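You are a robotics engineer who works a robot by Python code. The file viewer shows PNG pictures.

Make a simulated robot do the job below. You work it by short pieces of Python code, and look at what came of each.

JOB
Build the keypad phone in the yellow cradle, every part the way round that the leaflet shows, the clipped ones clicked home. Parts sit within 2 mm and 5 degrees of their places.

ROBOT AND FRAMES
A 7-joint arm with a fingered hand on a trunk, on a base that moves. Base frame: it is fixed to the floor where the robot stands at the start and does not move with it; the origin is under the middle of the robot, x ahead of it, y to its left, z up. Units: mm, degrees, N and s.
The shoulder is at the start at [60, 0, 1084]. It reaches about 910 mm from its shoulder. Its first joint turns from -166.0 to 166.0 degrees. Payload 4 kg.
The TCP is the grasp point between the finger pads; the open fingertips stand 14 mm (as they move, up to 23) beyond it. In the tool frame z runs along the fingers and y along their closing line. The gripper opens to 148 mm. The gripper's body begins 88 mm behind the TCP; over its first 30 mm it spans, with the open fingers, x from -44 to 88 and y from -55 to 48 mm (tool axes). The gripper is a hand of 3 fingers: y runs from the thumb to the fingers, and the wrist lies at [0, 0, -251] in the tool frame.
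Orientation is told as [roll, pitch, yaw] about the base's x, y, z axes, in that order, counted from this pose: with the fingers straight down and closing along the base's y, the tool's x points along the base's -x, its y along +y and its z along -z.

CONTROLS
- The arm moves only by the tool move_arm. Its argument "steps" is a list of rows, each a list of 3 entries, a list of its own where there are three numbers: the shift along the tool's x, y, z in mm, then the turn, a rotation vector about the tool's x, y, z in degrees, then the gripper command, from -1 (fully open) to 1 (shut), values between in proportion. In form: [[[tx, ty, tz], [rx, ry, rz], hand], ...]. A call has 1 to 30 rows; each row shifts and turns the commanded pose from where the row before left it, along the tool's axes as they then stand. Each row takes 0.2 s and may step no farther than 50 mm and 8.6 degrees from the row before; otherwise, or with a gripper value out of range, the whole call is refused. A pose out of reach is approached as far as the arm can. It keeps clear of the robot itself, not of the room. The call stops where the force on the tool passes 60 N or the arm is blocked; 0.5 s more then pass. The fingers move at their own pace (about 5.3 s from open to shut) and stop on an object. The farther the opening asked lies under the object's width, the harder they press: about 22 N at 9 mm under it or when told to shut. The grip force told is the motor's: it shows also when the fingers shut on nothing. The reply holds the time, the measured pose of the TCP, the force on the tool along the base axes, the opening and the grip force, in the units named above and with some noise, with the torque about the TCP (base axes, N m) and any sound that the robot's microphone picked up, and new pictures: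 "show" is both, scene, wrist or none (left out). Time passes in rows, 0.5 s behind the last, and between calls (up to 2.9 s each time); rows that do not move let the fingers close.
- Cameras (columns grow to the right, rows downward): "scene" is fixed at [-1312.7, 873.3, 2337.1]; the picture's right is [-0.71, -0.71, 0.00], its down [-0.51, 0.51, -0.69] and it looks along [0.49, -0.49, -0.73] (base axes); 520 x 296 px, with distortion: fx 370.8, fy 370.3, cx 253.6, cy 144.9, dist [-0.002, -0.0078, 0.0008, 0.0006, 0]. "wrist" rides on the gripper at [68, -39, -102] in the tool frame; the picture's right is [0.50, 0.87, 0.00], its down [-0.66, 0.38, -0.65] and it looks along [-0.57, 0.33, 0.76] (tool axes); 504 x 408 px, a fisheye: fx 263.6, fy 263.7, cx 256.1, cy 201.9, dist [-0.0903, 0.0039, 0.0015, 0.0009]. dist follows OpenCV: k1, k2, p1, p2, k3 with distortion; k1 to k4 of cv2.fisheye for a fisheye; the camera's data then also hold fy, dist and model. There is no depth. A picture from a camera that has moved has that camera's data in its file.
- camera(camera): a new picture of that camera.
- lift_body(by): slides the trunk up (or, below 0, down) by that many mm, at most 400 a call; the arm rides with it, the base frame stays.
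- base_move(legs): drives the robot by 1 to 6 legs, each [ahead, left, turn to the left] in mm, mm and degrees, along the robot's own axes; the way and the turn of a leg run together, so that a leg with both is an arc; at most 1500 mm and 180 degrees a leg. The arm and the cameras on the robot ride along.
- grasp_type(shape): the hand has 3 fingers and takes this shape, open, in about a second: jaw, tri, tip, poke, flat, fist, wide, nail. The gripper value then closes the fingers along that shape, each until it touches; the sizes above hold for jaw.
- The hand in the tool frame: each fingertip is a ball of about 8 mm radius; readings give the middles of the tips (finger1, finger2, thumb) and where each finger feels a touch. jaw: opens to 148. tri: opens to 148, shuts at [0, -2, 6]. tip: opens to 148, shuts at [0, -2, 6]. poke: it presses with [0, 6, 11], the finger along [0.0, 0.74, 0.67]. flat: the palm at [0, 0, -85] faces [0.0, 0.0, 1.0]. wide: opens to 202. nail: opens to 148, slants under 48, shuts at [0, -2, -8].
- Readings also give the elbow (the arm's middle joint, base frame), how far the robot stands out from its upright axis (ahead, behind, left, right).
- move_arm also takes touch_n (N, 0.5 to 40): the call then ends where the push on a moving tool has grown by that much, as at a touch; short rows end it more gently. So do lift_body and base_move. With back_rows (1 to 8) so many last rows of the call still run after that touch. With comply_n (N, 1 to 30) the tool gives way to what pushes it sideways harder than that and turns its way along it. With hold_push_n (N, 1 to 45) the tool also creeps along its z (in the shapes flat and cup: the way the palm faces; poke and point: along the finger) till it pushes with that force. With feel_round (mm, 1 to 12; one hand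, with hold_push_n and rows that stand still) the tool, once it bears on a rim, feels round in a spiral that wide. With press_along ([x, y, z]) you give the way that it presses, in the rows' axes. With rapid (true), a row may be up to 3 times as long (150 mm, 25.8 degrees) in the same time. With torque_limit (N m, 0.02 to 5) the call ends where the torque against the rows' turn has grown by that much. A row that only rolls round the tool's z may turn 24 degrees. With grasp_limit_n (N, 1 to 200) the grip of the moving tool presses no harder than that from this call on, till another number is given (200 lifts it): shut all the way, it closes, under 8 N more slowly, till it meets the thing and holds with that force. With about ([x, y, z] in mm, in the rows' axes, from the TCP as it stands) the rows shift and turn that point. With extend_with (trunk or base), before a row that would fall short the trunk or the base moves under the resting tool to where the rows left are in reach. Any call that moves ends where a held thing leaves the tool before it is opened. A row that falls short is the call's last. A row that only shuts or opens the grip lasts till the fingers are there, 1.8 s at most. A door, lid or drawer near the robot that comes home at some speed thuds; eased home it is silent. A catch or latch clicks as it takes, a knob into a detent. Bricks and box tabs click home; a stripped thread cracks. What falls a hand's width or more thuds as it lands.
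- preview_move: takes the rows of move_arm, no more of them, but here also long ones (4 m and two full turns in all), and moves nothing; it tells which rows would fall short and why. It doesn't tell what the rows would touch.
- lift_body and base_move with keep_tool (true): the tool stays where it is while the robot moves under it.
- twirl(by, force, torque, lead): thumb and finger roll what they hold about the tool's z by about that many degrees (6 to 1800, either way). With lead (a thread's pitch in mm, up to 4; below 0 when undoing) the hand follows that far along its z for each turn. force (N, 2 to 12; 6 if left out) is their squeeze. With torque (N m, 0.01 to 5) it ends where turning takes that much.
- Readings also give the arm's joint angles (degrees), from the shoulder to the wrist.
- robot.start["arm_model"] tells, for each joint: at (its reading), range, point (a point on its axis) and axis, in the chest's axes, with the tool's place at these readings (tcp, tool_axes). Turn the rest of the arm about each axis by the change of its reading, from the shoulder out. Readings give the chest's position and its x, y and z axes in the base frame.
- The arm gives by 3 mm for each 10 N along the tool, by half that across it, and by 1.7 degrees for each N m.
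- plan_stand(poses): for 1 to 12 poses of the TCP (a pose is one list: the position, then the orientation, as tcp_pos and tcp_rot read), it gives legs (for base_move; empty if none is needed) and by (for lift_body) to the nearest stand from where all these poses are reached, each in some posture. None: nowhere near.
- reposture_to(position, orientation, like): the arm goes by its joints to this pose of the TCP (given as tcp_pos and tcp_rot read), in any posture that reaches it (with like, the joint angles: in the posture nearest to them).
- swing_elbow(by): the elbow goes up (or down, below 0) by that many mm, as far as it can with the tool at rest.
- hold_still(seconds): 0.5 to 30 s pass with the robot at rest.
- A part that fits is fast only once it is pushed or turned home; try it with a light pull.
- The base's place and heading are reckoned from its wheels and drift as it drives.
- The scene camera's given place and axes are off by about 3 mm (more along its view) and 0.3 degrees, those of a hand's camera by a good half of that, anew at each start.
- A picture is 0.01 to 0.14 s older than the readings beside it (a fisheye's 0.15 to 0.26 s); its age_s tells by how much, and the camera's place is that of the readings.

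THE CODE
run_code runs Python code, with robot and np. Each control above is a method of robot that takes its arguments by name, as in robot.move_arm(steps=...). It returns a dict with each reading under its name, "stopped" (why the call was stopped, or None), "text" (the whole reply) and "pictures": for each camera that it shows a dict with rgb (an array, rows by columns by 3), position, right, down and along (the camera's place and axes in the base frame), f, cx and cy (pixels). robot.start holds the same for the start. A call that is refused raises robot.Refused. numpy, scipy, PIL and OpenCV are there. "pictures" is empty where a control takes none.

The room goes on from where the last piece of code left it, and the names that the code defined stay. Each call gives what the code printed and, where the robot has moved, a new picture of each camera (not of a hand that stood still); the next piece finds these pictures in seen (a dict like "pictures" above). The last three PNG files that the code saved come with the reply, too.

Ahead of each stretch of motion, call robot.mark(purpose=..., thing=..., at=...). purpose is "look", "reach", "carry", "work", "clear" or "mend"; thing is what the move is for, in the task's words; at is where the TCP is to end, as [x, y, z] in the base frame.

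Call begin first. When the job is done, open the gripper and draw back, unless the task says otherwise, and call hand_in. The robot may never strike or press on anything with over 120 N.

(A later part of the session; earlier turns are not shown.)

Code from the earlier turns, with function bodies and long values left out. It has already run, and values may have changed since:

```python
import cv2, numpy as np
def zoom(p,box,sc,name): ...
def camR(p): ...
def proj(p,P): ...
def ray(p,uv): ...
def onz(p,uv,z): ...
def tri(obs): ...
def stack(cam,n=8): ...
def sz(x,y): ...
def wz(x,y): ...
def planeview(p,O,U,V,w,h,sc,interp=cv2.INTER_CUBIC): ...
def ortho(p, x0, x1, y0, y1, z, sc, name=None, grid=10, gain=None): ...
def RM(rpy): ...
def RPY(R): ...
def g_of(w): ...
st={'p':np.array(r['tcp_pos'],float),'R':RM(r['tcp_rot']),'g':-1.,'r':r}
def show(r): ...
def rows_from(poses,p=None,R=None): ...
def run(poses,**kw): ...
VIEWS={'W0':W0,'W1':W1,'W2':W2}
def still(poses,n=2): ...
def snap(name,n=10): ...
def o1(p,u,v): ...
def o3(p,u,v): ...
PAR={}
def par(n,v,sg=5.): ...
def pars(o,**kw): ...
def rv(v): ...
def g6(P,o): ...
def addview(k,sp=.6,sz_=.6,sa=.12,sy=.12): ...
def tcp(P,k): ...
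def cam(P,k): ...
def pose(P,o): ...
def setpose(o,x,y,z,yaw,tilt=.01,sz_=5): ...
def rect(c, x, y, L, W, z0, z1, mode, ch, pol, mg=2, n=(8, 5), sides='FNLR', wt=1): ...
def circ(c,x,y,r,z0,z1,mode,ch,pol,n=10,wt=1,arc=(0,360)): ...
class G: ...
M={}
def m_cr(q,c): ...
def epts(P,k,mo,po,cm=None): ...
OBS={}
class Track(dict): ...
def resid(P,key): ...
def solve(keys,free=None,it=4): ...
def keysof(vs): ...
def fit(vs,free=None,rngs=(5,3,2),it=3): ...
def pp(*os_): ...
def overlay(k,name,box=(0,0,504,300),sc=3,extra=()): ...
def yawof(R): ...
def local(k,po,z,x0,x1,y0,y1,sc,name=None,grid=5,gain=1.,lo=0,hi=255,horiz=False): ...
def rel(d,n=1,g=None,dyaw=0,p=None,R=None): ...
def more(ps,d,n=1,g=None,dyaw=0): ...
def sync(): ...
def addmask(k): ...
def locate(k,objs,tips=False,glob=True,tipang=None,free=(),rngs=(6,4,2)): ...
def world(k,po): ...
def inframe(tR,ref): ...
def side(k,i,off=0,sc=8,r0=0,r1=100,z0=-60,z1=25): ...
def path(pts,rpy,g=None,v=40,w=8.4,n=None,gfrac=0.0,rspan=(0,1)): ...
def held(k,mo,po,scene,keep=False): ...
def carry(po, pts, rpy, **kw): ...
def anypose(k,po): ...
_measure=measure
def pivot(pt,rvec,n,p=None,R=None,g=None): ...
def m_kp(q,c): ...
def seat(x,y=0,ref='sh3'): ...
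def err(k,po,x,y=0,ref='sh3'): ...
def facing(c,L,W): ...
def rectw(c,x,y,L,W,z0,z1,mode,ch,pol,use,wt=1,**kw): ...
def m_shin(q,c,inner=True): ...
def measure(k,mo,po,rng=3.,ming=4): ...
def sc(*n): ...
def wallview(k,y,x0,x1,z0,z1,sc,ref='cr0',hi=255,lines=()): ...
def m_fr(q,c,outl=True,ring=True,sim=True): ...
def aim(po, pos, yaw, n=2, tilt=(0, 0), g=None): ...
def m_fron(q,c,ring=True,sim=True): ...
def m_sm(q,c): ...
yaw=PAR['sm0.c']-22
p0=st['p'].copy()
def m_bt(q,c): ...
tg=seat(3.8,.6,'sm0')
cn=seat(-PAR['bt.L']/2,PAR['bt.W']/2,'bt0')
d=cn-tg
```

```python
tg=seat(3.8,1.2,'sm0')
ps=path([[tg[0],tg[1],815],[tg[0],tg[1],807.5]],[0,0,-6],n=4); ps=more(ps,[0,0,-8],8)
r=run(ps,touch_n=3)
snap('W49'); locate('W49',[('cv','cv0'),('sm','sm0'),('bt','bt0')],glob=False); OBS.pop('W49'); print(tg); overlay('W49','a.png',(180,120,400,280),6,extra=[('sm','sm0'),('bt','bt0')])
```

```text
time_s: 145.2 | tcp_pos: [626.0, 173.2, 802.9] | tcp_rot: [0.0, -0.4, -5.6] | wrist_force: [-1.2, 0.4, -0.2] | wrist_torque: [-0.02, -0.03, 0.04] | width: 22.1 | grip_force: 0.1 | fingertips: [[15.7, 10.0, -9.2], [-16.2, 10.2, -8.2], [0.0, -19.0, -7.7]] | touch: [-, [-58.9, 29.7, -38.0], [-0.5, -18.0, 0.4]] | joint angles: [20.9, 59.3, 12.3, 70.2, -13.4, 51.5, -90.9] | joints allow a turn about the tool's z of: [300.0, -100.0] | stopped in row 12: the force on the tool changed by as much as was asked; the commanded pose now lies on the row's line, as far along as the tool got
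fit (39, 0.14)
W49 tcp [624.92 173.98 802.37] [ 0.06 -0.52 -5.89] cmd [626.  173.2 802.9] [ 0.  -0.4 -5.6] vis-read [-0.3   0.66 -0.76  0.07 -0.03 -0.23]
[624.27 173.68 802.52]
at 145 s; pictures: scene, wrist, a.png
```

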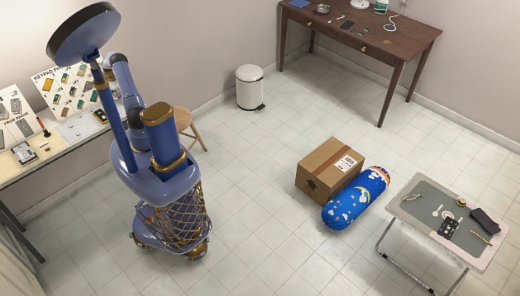

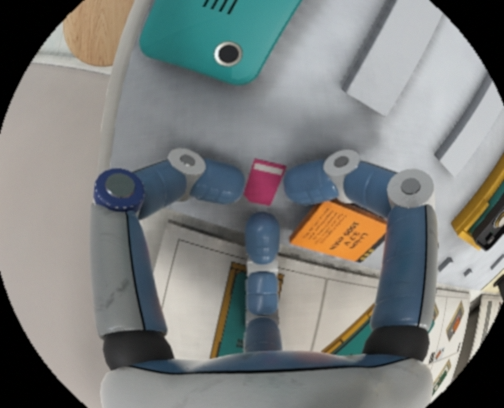

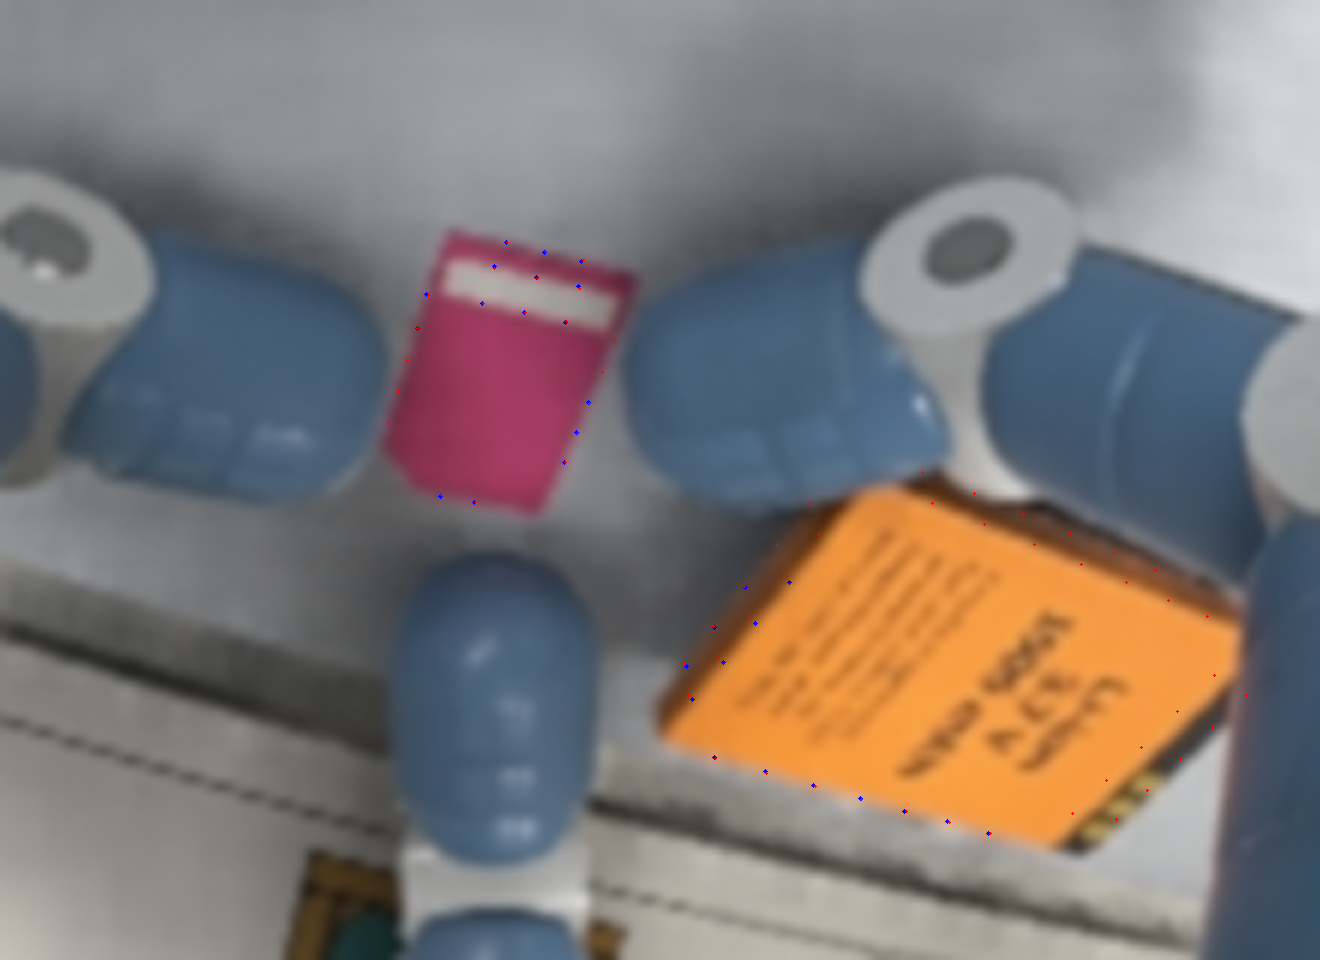

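```python
ps=rel([-1.0,-0.2,-0.5],1); ps=more(ps,[0,0,0],1); ps=more(ps,[0,0,0],3,g=1)
r=run(ps,hold_push_n=4,grasp_limit_n=4)
snap('W50'); zoom(VIEWS['W50'],(190,120,340,260),8,'a.png')
```

```text
time_s: 147.1 | tcp_pos: [625.1, 175.6, 801.6] | tcp_rot: [0.3, 0.1, -5.6] | wrist_force: [0.0, -0.4, 3.6] | mean force: [-0.26, -0.06, 3.75] | wrist_torque: [-0.01, 0.05, -0.02] | width: 14.5 | grip_force: 4.1 | fingertips: [[14.6, 9.3, -7.7], [-9.2, 4.8, -9.9], [0.3, -15.2, -8.2]] | touch: [[11.9, 4.3, 0.2], -, [3.0, -12.1, -0.7]] | joint angles: [21.0, 59.6, 12.4, 69.7, -13.2, 52.2, -91.1] | joints allow a turn about the tool's z of: [300.0, -100.0]
at 147 s; pictures: scene, wrist, a.png
```

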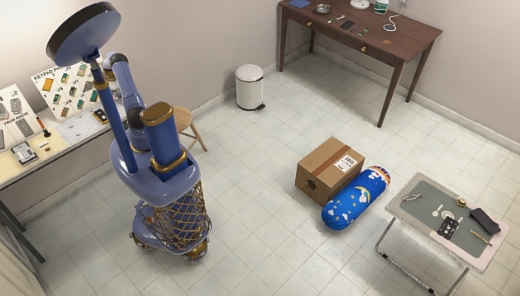

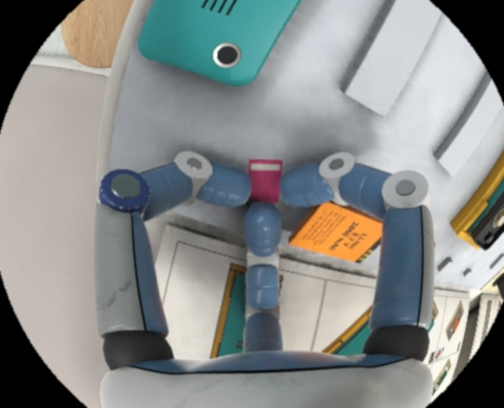

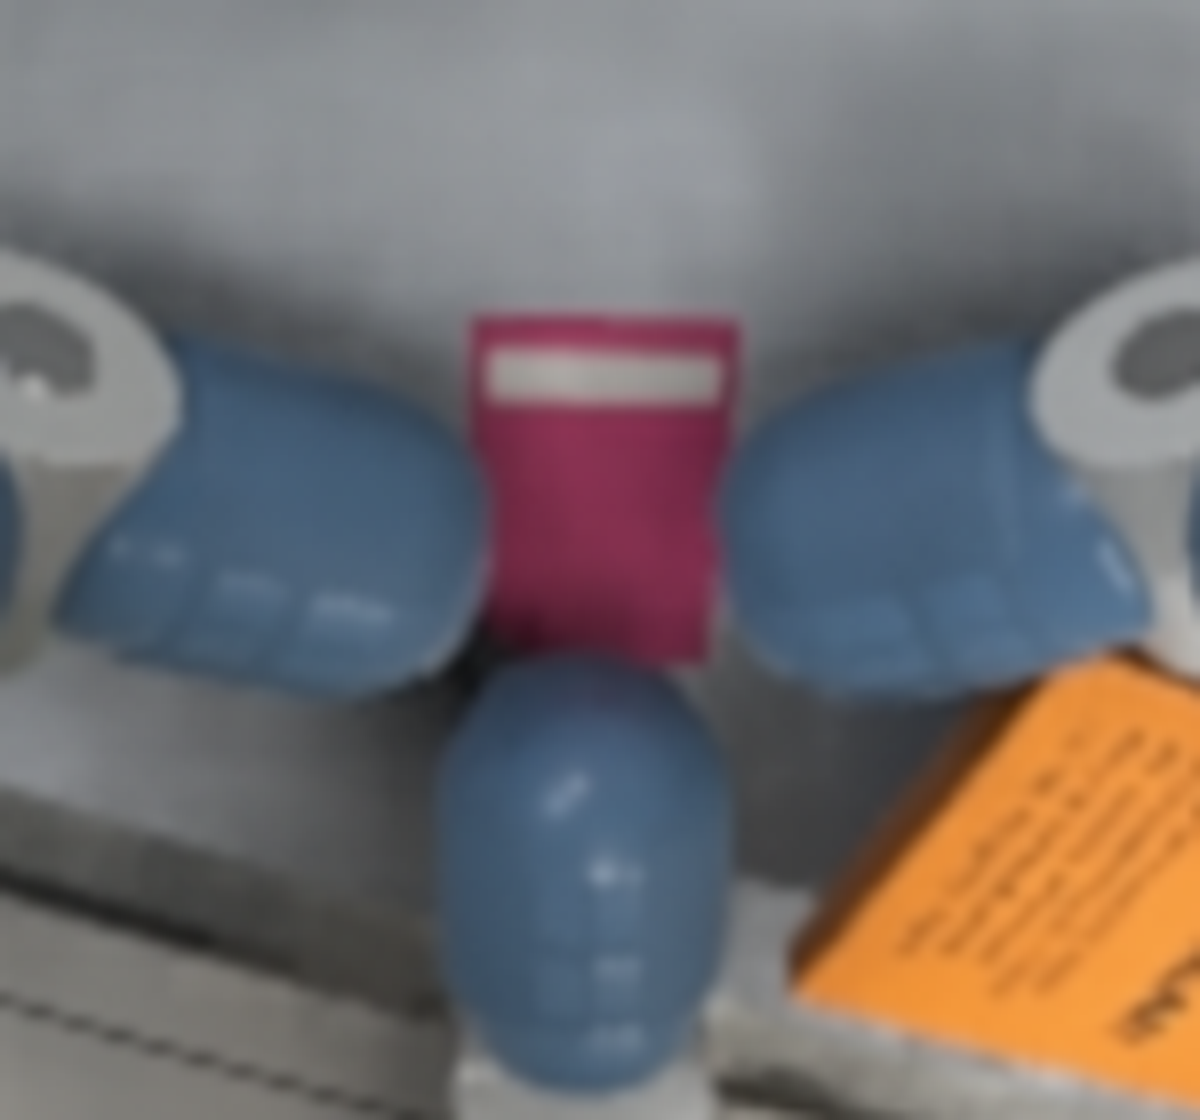

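```python
setpose('h_sm',-4,-1,0.3,30,tilt=8); held('W50','sm','h_sm',[('cv','cv0'),('bt','bt0')])
robot.mark(purpose="carry",thing="SIM card",at=[509,344,826])
r=run(still(rel([-0.5,0,8],2),2))
snap('W51'); held('W51','sm','h_sm',[('cv','cv0'),('bt','bt0')]); overlay('W51','a.png',(190,120,340,260),8,extra=[('sm','h_sm')])
```

```text
fit (32, 0.121)
W50 tcp [624.35 174.1  801.84] [ 0.39 -0.02 -5.97] cmd [625.1 175.6 801.6] [ 0.3  0.1 -5.6] vis-read [-0.35 -1.08 -0.45  0.07 -0.05 -0.35]
h_sm x=-5.50(3.21) y=-1.86(4.55) z=0.97(3.17) a=1.17(5.68) b=-2.29(4.69) c=28.73(3.56)
world [618.69 172.82 802.8 ] [ 1.5  -2.49 22.73]
time_s: 147.9 | tcp_pos: [625.3, 174.7, 808.1] | tcp_rot: [0.3, 0.0, -5.6] | wrist_force: [0.0, 0.7, -0.5] | mean force: [-0.17, 0.0, 0.4] | wrist_torque: [0.0, 0.02, -0.02] | width: 14.1 | grip_force: 3.9 | fingertips: [[12.4, 9.0, -7.6], [-9.2, 4.8, -9.9], [0.3, -15.2, -8.2]] | touch: [[10.9, 2.4, -0.8], -, [4.1, -11.0, -1.2]] | joint angles: [21.1, 58.8, 12.6, 69.9, -13.1, 52.7, -91.1] | joints allow a turn about the tool's z of: [300.0, -100.0]
fit (28, 0.102)
W51 tcp [624.35 174.14 808.  ] [ 0.39 -0.04 -5.97] cmd [623.85 174.1  809.84] [ 0.39 -0.02 -5.97] vis-read [-0.96  0.08 -0.65  0.08 -0.05 -0.34]
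h_sm x=-4.65(3.12) y=-1.33(4.68) z=-0.32(3.51) a=5.93(5.65) b=-1.27(4.54) c=26.46(3.61)
world [619.58 173.29 807.67] [ 6.26 -1.48 20.42]
at 148 s; pictures: scene, wrist, a.png
```

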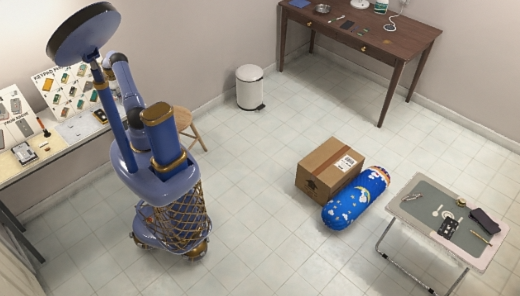

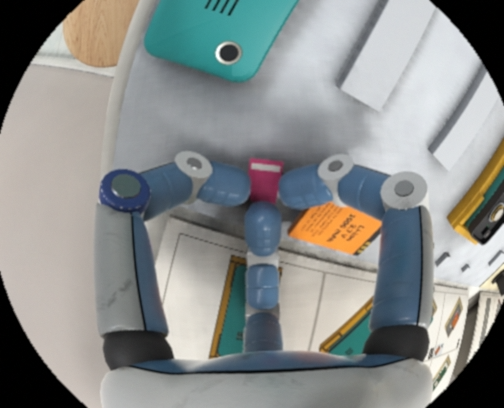

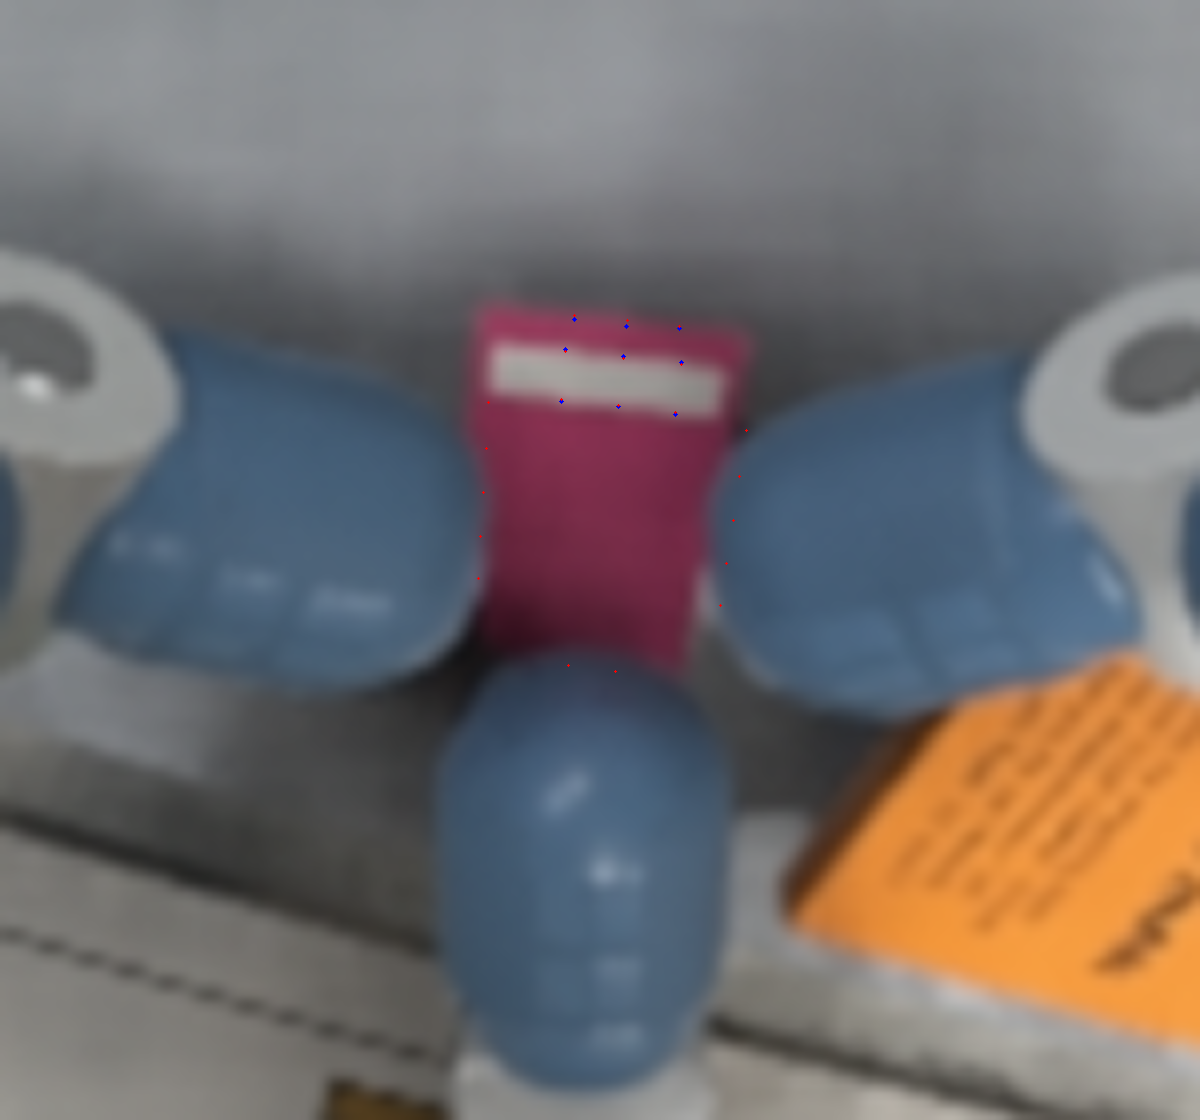

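```python
pars('sm',bW=(13,.5))
def m_smh(q,c):
    return rect(c,0,0,q.L,q.W,0,q.t,'sil','RG',-1,mg=2.5,n=(5,4),sides='N')+rect(c,-9.3,0,5,q.W,0,q.t,'top','RG',-1,mg=.5,n=(2,1),sides='LR')+rect(c,8.7,0,4,q.W,0,q.t,'top','RG',-1,mg=.5,n=(2,1),sides='L')+rect(c,q.bx,0,q.bL,q.bW,0,q.t,'top','G',-1,mg=1.2,n=(1,4))
M['sm_h']=m_smh
for k in('W48',): OBS[k].append(('sm_h','sm0'))
fit(['W48'],free={'sm.bW'},rngs=(2,)); pp('sm')
def smfit(k):
    m=VIEWS[k]['mask']; VIEWS[k]['mask']=VIEWS[k]['m0']; key=(k,'sm_h','h_sm')
    for rg in(4,2,2): measure(*key,rng=rg); solve([key],{'h_sm'})
    VIEWS[k]['mask']=m; pp('h_sm')
setpose('h_sm',-5,-2,0.7,27,tilt=5,sz_=.4); smfit('W50'); smfit('W51')
tg=seat(PAR['fr.hx'],0,'fr3'); yaw=PAR['fr3.c']-PAR['h_sm.c']; p0=world('W51','h_sm')[0]
r=run(still(carry('h_sm',[[p0[0],p0[1],830],[p0[0]-5,p0[1],856],[tg[0],tg[1],856],[tg[0],tg[1],838]],[0,0,yaw],v=17),3))
snap('W52')
locate('W52',sc('cr','fr')); smfit('W52'); d,dy=err('W52','h_sm',PAR['fr.hx'],0,'fr3'); overlay('W52','a.png',(180,80,350,260),7,extra=[('sm_h','h_sm')])
```

```text
fit (20, 0.127)
sm L=25.00(0.18) W=14.88(0.10) t=0.49(0.16) bx=-8.71(0.11) bL=3.22(0.12) bW=12.78(0.17)
Traceback (most recent call last):
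  File "code75", line 12, in <module>
    setpose('h_sm',-5,-2,0.7,27,tilt=5,sz_=.4); smfit('W50'); smfit('W51')
                                                ~~~~~^^^^^^^
  File "code75", line 10, in smfit
    for rg in(4,2,2): measure(*key,rng=rg); solve([key],{'h_sm'})
                      ~~~~~~~^^^^^^^^^^^^^
  File "code36", line 23, in measure
    for mo2,po2 in list(OBS[k])+VIEWS[k].get('occ',[]):
                        ~~~^^^
KeyError: 'W50'
at 148 s; pictures: none, as the robot has not moved
```

```python
def smfit(k):
    m=VIEWS[k]['mask']; VIEWS[k]['mask']=VIEWS[k]['m0']; key=(k,'sm_h','h_sm')
    for rg in(4,2,2): _measure(*key,rng=rg); solve([key],{'h_sm'})
    VIEWS[k]['mask']=m; pp('h_sm')
setpose('h_sm',-5,-2,0.7,27,tilt=5,sz_=.4); smfit('W50'); smfit('W51')
tg=seat(PAR['fr.hx'],0,'fr3'); yaw=PAR['fr3.c']-PAR['h_sm.c']; p0=world('W51','h_sm')[0]
assert -33<yaw<-20
r=run(still(carry('h_sm',[[p0[0],p0[1],830],[p0[0]-5,p0[1],856],[tg[0],tg[1],856],[tg[0],tg[1],838]],[0,0,yaw],v=17),3))
snap('W52')
locate('W52',sc('cr','fr')); smfit('W52'); d,dy=err('W52','h_sm',PAR['fr.hx'],0,'fr3'); overlay('W52','a.png',(180,80,350,260),7,extra=[('sm_h','h_sm')])
```

```text
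h_sm x=-5.58(0.27) y=-2.72(0.17) z=1.06(0.35) a=0.86(1.23) b=1.96(1.75) c=28.69(0.36)
h_sm x=-5.32(0.28) y=-3.17(0.17) z=1.12(0.35) a=2.92(1.19) b=2.28(1.75) c=24.23(0.38)
time_s: 151.8 | tcp_pos: [510.7, 343.6, 837.9] | tcp_rot: [-0.2, -0.1, -23.7] | wrist_force: [-0.5, -0.8, 0.0] | mean force: [-0.18, 0.1, 0.05] | wrist_torque: [0.01, 0.02, 0.0] | width: 13.3 | grip_force: 3.9 | fingertips: [[14.7, 7.8, -6.8], [-9.2, 4.8, -9.9], [0.3, -15.2, -8.2]] | touch: [[14.1, 0.8, 1.1], -, [5.6, -11.1, 0.3]] | joint angles: [3.0, 37.4, 8.5, 107.2, -9.2, 36.0, -55.2] | joints allow a turn about the tool's z of: [280.0, -160.0]
fit (44, 0.106)
fit (5061, 0.103)
W52 tcp [509.96 344.24 838.1 ] [ -0.28  -0.16 -23.83] cmd [511.38 344.9  836.88] [  0.     0.   -24.19] vis-read [-0.2  -0.23  0.2  -0.01 -0.04 -0.02]
h_sm x=-6.49(0.26) y=-3.49(0.17) z=0.96(0.35) a=-1.84(1.20) b=2.94(1.67) c=31.83(0.38)
to go [2.62 0.53] dyaw -7.86 height over shell bottom 21.01 tilt [-2.16  2.96]
at 152 s; pictures: scene, wrist, a.png
```

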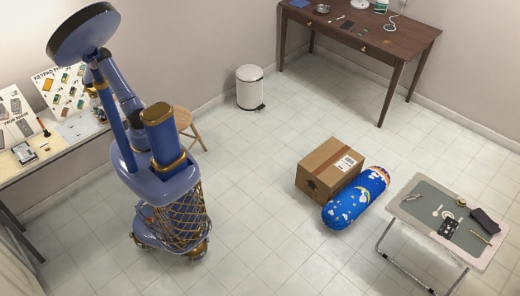

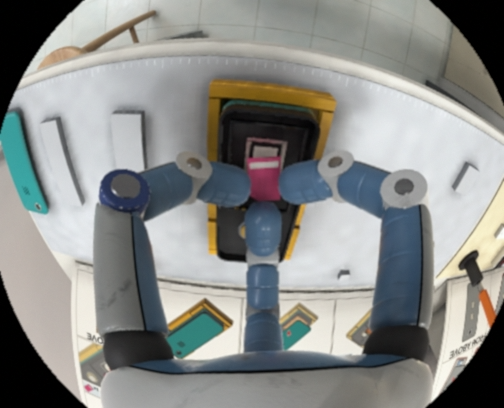

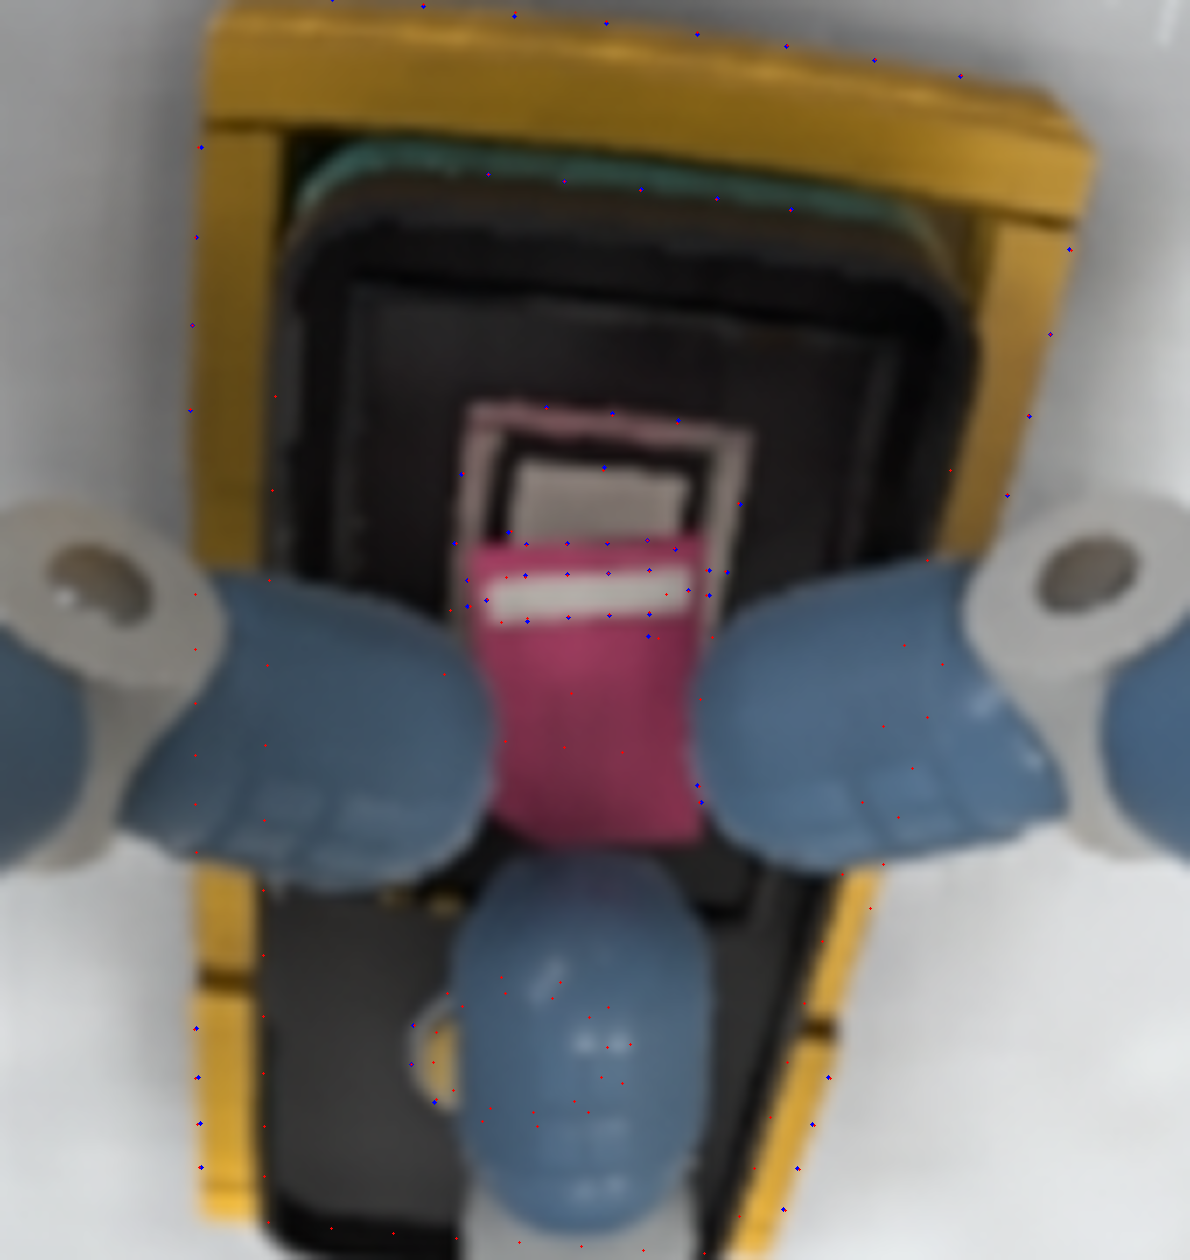

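```python
tg=seat(PAR['fr.hx'],0,'fr3'); yaw=PAR['fr3.c']-PAR['h_sm.c']
ps=carry('h_sm',[[tg[0],tg[1],830]],[0,0,yaw],n=3); ps=more(ps,[0,0,-7],7)
r=run(ps,touch_n=1.5)
snap('W53')
locate('W53',sc('cr'),glob=False); OBS.pop('W53'); smfit('W53'); d,dy=err('W53','h_sm',PAR['fr.hx'],0,'fr3'); overlay('W53','a.png',(180,80,350,260),7,extra=[('sm_h','h_sm'),('fr_on','fr3')])
```

```text
time_s: 154.1 | tcp_pos: [515.3, 344.1, 824.5] | tcp_rot: [-0.1, 0.3, -31.6] | wrist_force: [0.2, -0.5, 2.1] | wrist_torque: [0.0, 0.02, 0.01] | width: 14.2 | grip_force: 3.6 | fingertips: [[14.2, 9.7, -8.0], [-9.2, 4.8, -9.9], [0.3, -15.2, -8.2]] | touch: [[14.5, 4.8, -1.4], -, [5.2, -11.0, -0.5]] | joint angles: [1.7, 39.5, 6.7, 106.1, -7.3, 35.1, -49.2] | joints allow a turn about the tool's z of: [280.0, -170.0] | stopped in row 9: the force on the tool changed by as much as was asked; the commanded pose now lies on the row's line, as far along as the tool got
fit (26, 0.086)
W53 tcp [513.48 344.35 825.25] [ -0.14   0.29 -31.66] cmd [515.3 344.1 824.5] [ -0.1   0.3 -31.6] vis-read [-0.51  0.45 -0.12  0.02 -0.01 -0.01]
h_sm x=-6.24(0.28) y=-3.52(0.18) z=1.25(0.36) a=1.66(1.11) b=6.48(1.56) c=28.81(0.36)
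to go [-1.1  -0.43] dyaw 2.83 height over shell bottom 8.49 tilt [1.69 6.8 ]
at 154 s; pictures: scene, wrist, a.png
```

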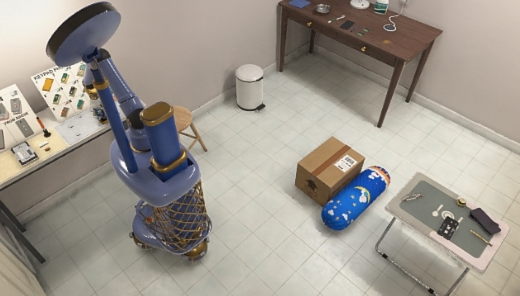

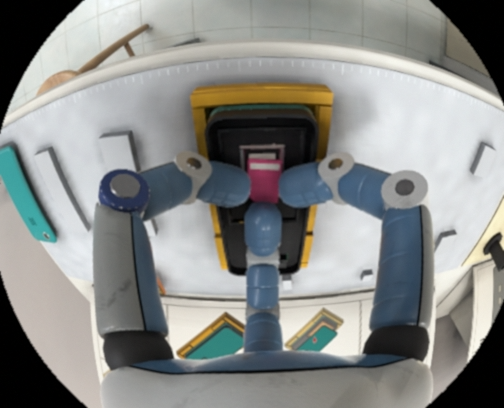

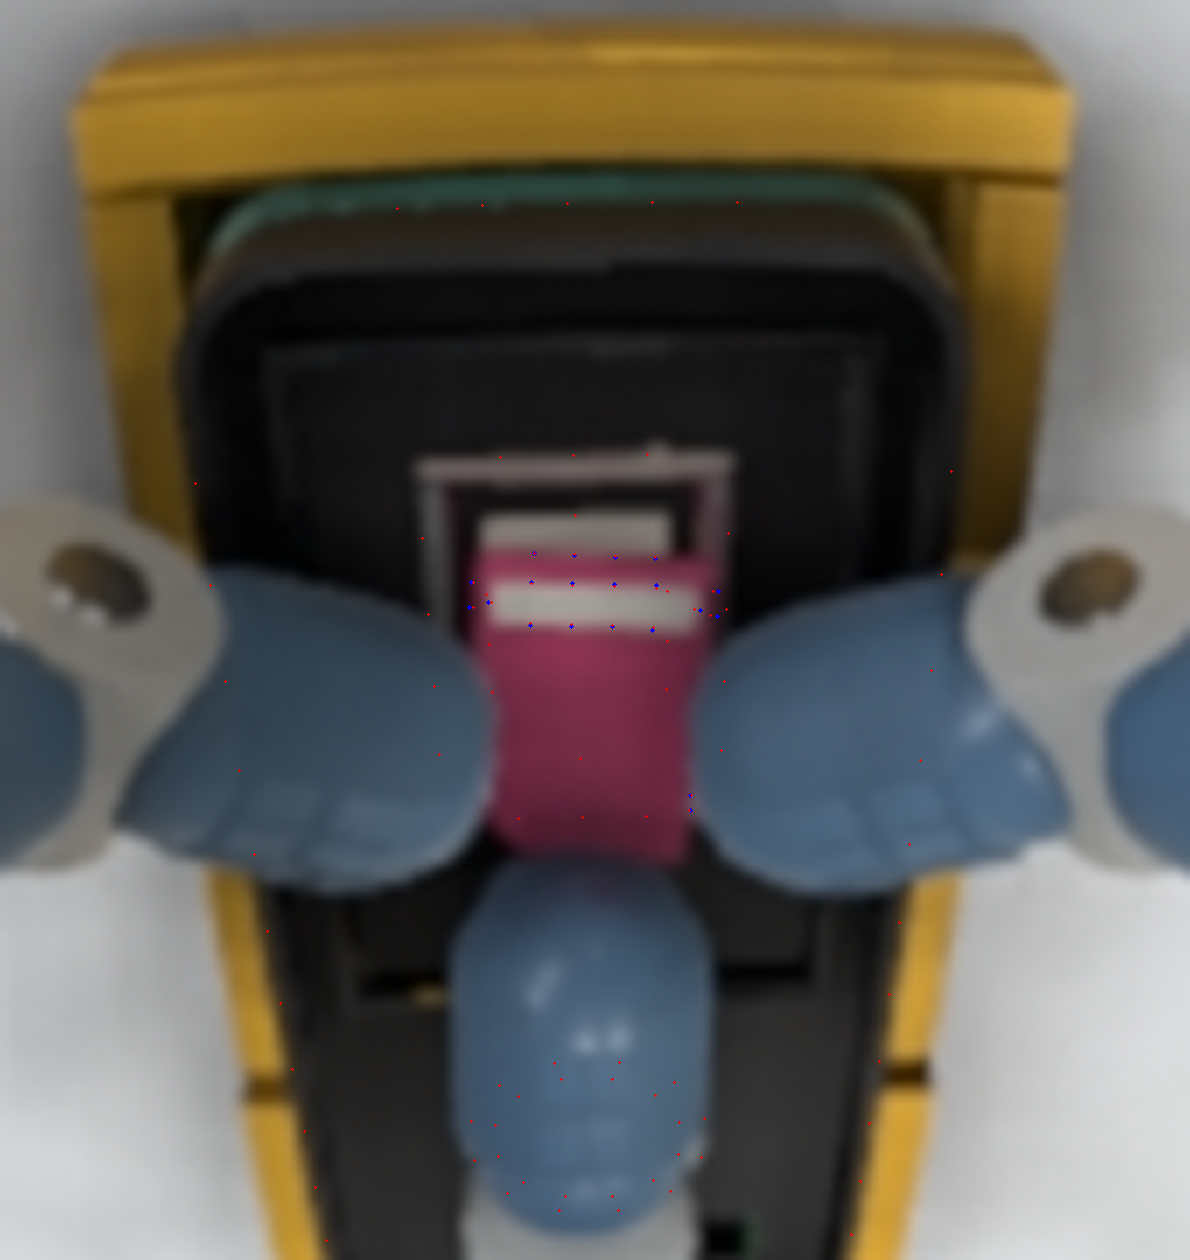

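```python
t_,R_=world('W53','h_sm')
ps=carry('h_sm',[t_+[-0.8,-0.6,0.2]],[0,0,yawof(st['R'])+1.8],n=1)
r=run(still(ps,2))
snap('W54'); locate('W54',sc('cr'),glob=False); OBS.pop('W54'); smfit('W54'); d,dy=err('W54','h_sm',PAR['fr.hx'],0,'fr3')
if np.hypot(d[0]+.3,d[1])<0.8 and abs(dy)<2.5:
    robot.mark(purpose="clear",thing="SIM card",at=[513,344,838])
    ps=rel([0,0,1.0],1,g=g_of(22)); ps=more(ps,[0,0,2.5],1); ps=more(ps,[0,0,9],3)
    r=run(still(ps,2))
    snap('W55'); locate('W55',sc('cr'),glob=False); OBS.pop('W55'); overlay('W55','a.png',(180,80,350,260),7,extra=[('fr_on','fr3')])
```

```text
time_s: 154.7 | tcp_pos: [512.7, 343.5, 825.4] | tcp_rot: [0.3, -0.3, -30.2] | wrist_force: [0.6, -0.7, 0.2] | mean force: [0.62, -0.17, 1.05] | wrist_torque: [0.01, 0.01, 0.0] | width: 14.2 | grip_force: 3.8 | fingertips: [[14.2, 9.7, -8.0], [-9.2, 4.8, -9.9], [0.3, -15.2, -8.2]] | touch: [[12.9, 4.7, -1.2], -, [5.5, -10.7, -1.0]] | joint angles: [1.9, 39.0, 7.0, 107.2, -7.7, 33.9, -50.3] | joints allow a turn about the tool's z of: [280.0, -160.0]
fit (26, 0.105)
W54 tcp [512.23 344.43 825.38] [  0.28  -0.3  -30.23] cmd [512.69 343.98 825.49] [  0.     0.   -29.86] vis-read [ 0.04  0.24  0.14  0.03  0.02 -0.01]
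h_sm x=-6.36(0.27) y=-3.55(0.18) z=1.29(0.36) a=0.62(1.08) b=6.56(1.51) c=28.81(0.36)
to go [ 0.29 -0.36] dyaw 1.44 height over shell bottom 8.56 tilt [0.72 6.16]
time_s: 156.9 | tcp_pos: [512.6, 343.4, 836.4] | tcp_rot: [0.4, -0.4, -30.1] | wrist_force: [-0.3, 0.3, 0.4] | mean force: [0.03, -0.51, 0.23] | wrist_torque: [-0.02, 0.0, -0.01] | width: 21.7 | grip_force: 0.2 | fingertips: [[16.2, 10.2, -8.4], [-15.2, 8.8, -7.5], [-0.1, -18.5, -7.7]] | joint angles: [2.1, 37.4, 7.2, 107.2, -7.6, 35.4, -50.4] | joints allow a turn about the tool's z of: [280.0, -160.0]
fit (26, 0.075)
W55 tcp [512.06 344.27 836.88] [  0.25  -0.39 -30.13] cmd [512.23 344.43 837.88] [  0.28  -0.3  -30.23] vis-read [ 0.07 -0.2  -0.14  0.01  0.05 -0.  ]
at 157 s; pictures: scene, wrist, a.png
```

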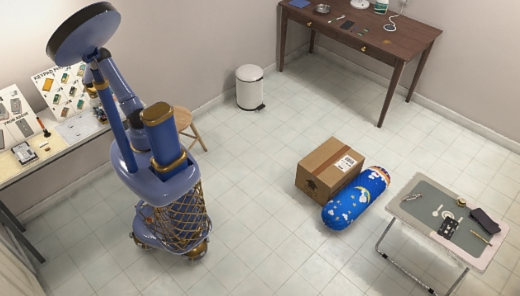

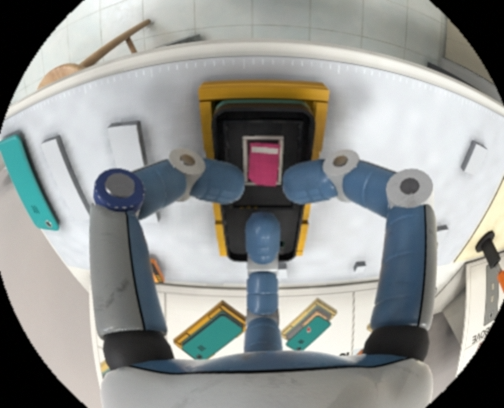

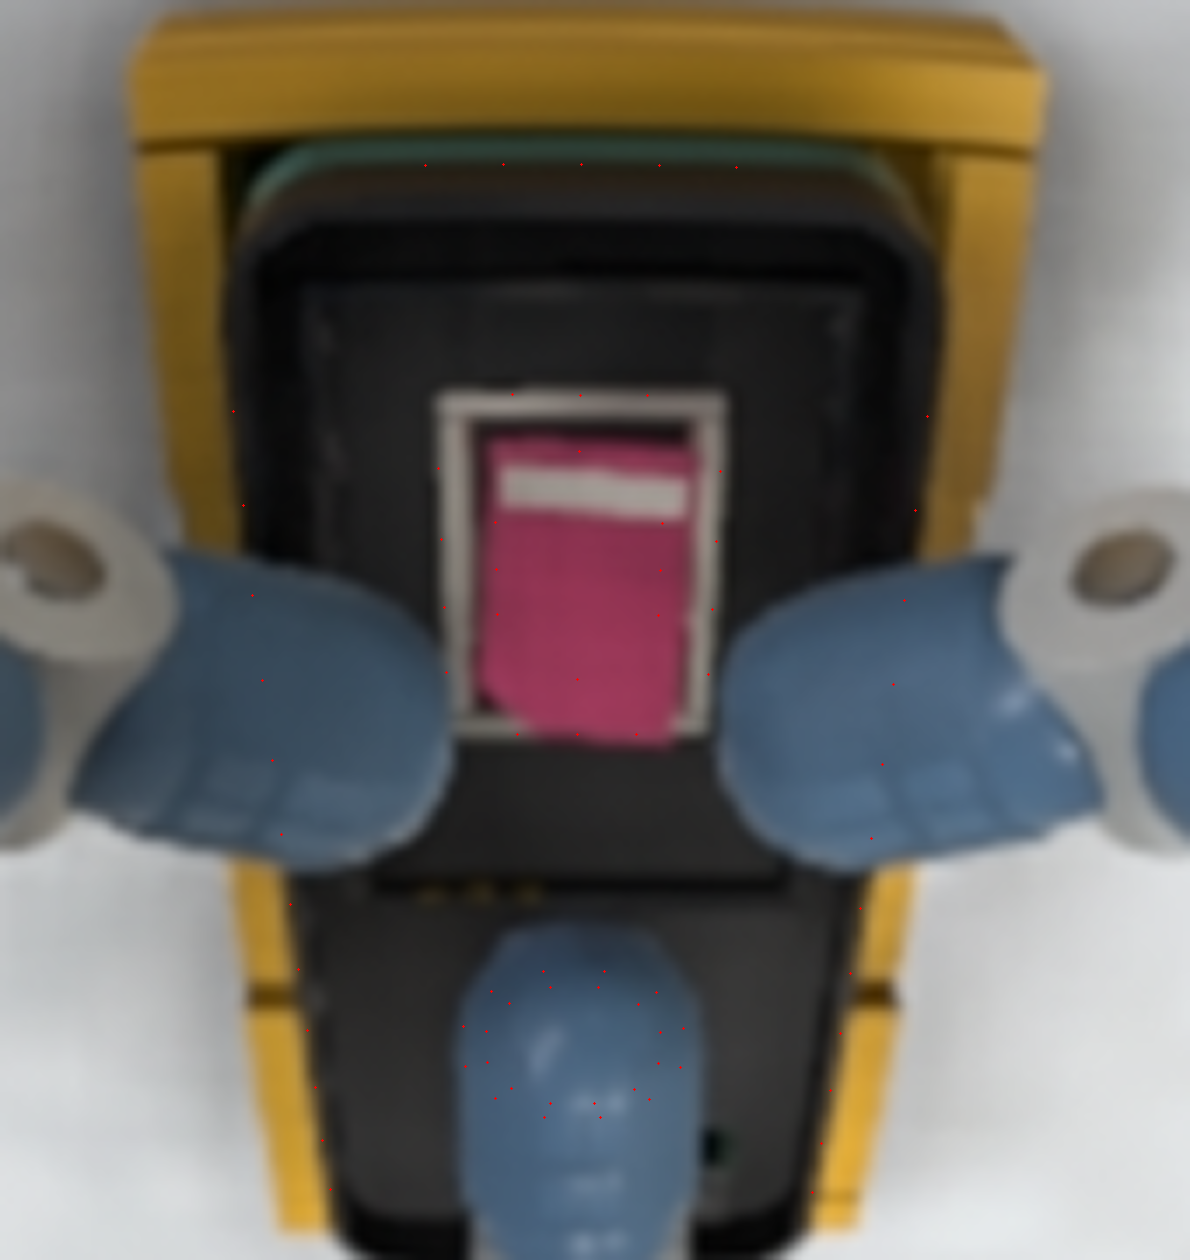

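```python
M['sm_in']=lambda q,c: rect(c,0,0,q.L,q.W,0,q.t,'sil','RG',-1,mg=4.5,n=(5,2))+rect(c,q.bx,0,q.bL,q.bW,0,q.t,'top','G',-1,mg=1.2,n=(1,4))
def smseat(k,po,dx=0,dyaw=0,dz=0):
    tg=seat(PAR['fr.hx']+dx,0,'fr3'); setpose(po,tg[0],tg[1],tg[2]+PAR['fr.fz']+dz,dyaw,tilt=3,sz_=.4); key=(k,'sm_in',po)
    for rg in(4,2,2): _measure(*key,rng=rg); solve([key],{po})
    pp(po); d,e=inframe(pose(PAR,po),'fr3'); print('SIM off seat',d-[PAR['fr.hx'],0,PAR['fr.fz']],e)
smseat('W55','sm1',2,-3,.5)
c=seat(-3,0,'sm1')
robot.mark(purpose="mend",thing="SIM card",at=[float(c[0])-35,float(c[1])-1,821.5])
r=run(still(path([[c[0]-28,c[1],840],[c[0]-31.3,c[1],836],[c[0]-31.3,c[1],826]],[0,0,-30],g=g_of(47),v=10),1),grasp_limit_n=200)
r=run(rel([0,0,-7],8),touch_n=1.5)
snap('W56'); locate('W56',sc('cr'),glob=False); OBS.pop('W56'); print('finger2',st['t']+st['Rt']@np.array(r['fingertips'][1]),c); zoom(VIEWS['W56'],(180,130,350,300),7,'a.png')
```

```text
sm1 x=506.73(0.23) y=344.60(0.05) z=822.09(0.34) a=3.92(1.77) b=-4.07(0.63) c=-3.03(0.51)
SIM off seat [1.47 0.47 1.22] [ 2.88 -4.51 -3.17]
time_s: 158.6 | tcp_pos: [473.1, 343.8, 827.4] | tcp_rot: [-0.1, 0.2, -30.1] | wrist_force: [0.4, -1.4, 0.3] | wrist_torque: [0.01, -0.02, -0.04] | width: 48.0 | grip_force: 0.0 | fingertips: [[27.1, 16.4, -8.0], [-27.2, 16.4, -8.4], [0.0, -32.7, -8.3]] | joint angles: [1.9, 34.7, 7.1, 115.5, -7.9, 30.3, -49.5] | joints allow a turn about the tool's z of: [280.0, -170.0]
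time_s: 160.6 | tcp_pos: [473.7, 344.6, 822.6] | tcp_rot: [-0.1, 0.2, -30.1] | wrist_force: [-0.3, -1.1, 1.1] | wrist_torque: [-0.03, -0.01, -0.03] | width: 48.0 | grip_force: 0.1 | fingertips: [[27.1, 16.4, -8.0], [-27.2, 15.3, -8.2], [0.0, -32.7, -8.3]] | touch: [-, [-23.2, 13.2, 0.0], -] | joint angles: [1.8, 35.5, 6.9, 115.6, -8.0, 29.6, -49.3] | joints allow a turn about the tool's z of: [280.0, -170.0] | stopped in row 8: the force on the tool changed by as much as was asked; the commanded pose now lies on the row's line, as far along as the tool got
fit (32, 0.138)
W56 tcp [472.53 344.87 822.12] [ -0.16   0.21 -30.11] cmd [473.7 344.6 822.6] [ -0.1   0.2 -30.1] vis-read [-0.61  0.15 -0.4   0.    0.06  0.05]
finger2 [503.78 344.47 830.18] [503.73 344.76 822.09]
at 161 s; pictures: scene, wrist, a.png
```

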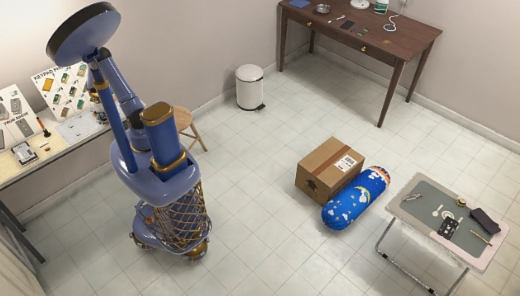

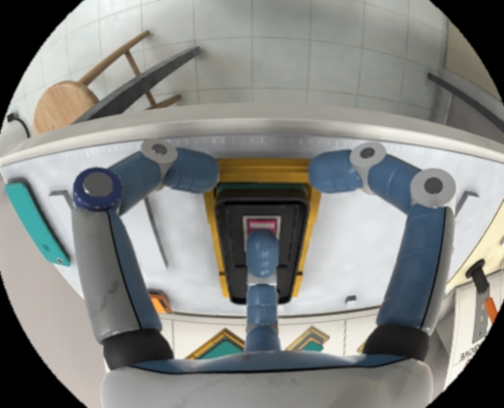

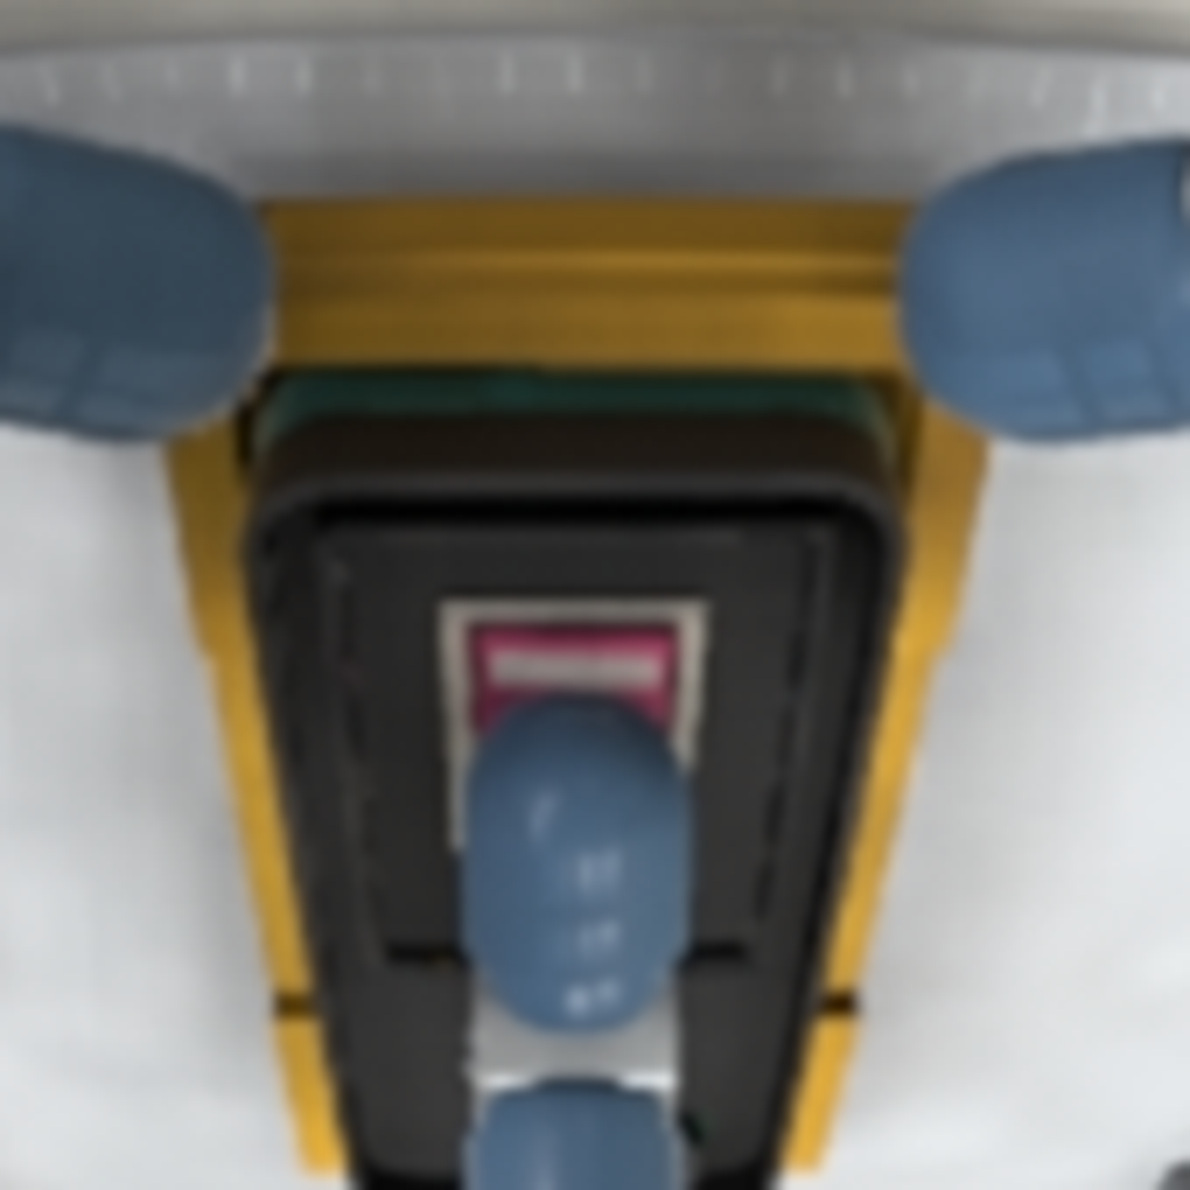

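```python
r=run(rel([-3.2,-0.3,-0.4],4),hold_push_n=1.8)
robot.mark(purpose="clear",thing="SIM card",at=[500,338,842])
p0=st['p'].copy()
r=run(still(path([[p0[0],p0[1],840],[p0[0]+5,p0[1],842],[503,341,842]],[0,0,-27],v=12),3))
snap('W57'); locate('W57',sc('cr'),glob=False); OBS.pop('W57'); smseat('W57','sm2'); overlay('W57','a.png',(200,110,330,240),9,extra=[('fr_on','fr3'),('sm_in','sm2')])
```

```text
time_s: 161.8 | tcp_pos: [469.6, 343.4, 821.6] | tcp_rot: [0.0, 0.1, -30.0] | wrist_force: [0.8, -0.3, 3.0] | wrist_torque: [0.01, -0.08, -0.02] | width: 48.1 | grip_force: 0.1 | fingertips: [[27.1, 16.4, -8.0], [-27.6, 15.9, -7.4], [-0.3, -31.1, -8.3]] | touch: [-, [-24.5, 12.7, 0.3], -] | joint angles: [1.9, 35.1, 6.9, 116.4, -8.1, 29.0, -49.4] | joints allow a turn about the tool's z of: [280.0, -170.0]
time_s: 163.4 | tcp_pos: [503.3, 340.7, 842.6] | tcp_rot: [-0.1, 0.1, -27.1] | wrist_force: [0.1, -0.4, -0.4] | mean force: [0.32, -0.19, 0.39] | wrist_torque: [0.0, 0.02, 0.0] | width: 49.0 | grip_force: 0.1 | fingertips: [[27.1, 16.4, -8.0], [-26.7, 15.8, -7.4], [-0.3, -31.1, -8.3]] | joint angles: [3.3, 36.0, 8.5, 108.9, -8.4, 35.8, -52.9] | joints allow a turn about the tool's z of: [280.0, -160.0]
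fit (30, 0.164)
W57 tcp [502.59 342.07 842.74] [ -0.09   0.2  -27.02] cmd [503. 341. 842.] [  0.   0. -27.] vis-read [-0.02  0.5  -0.2   0.02  0.03  0.07]
sm2 x=505.78(0.25) y=343.83(0.06) z=821.54(0.36) a=2.88(1.73) b=-3.22(0.62) c=-1.23(0.54)
SIM off seat [ 0.53 -0.31  0.68] [ 1.82 -3.62 -1.32]
at 163 s; pictures: scene, wrist, a.png
```

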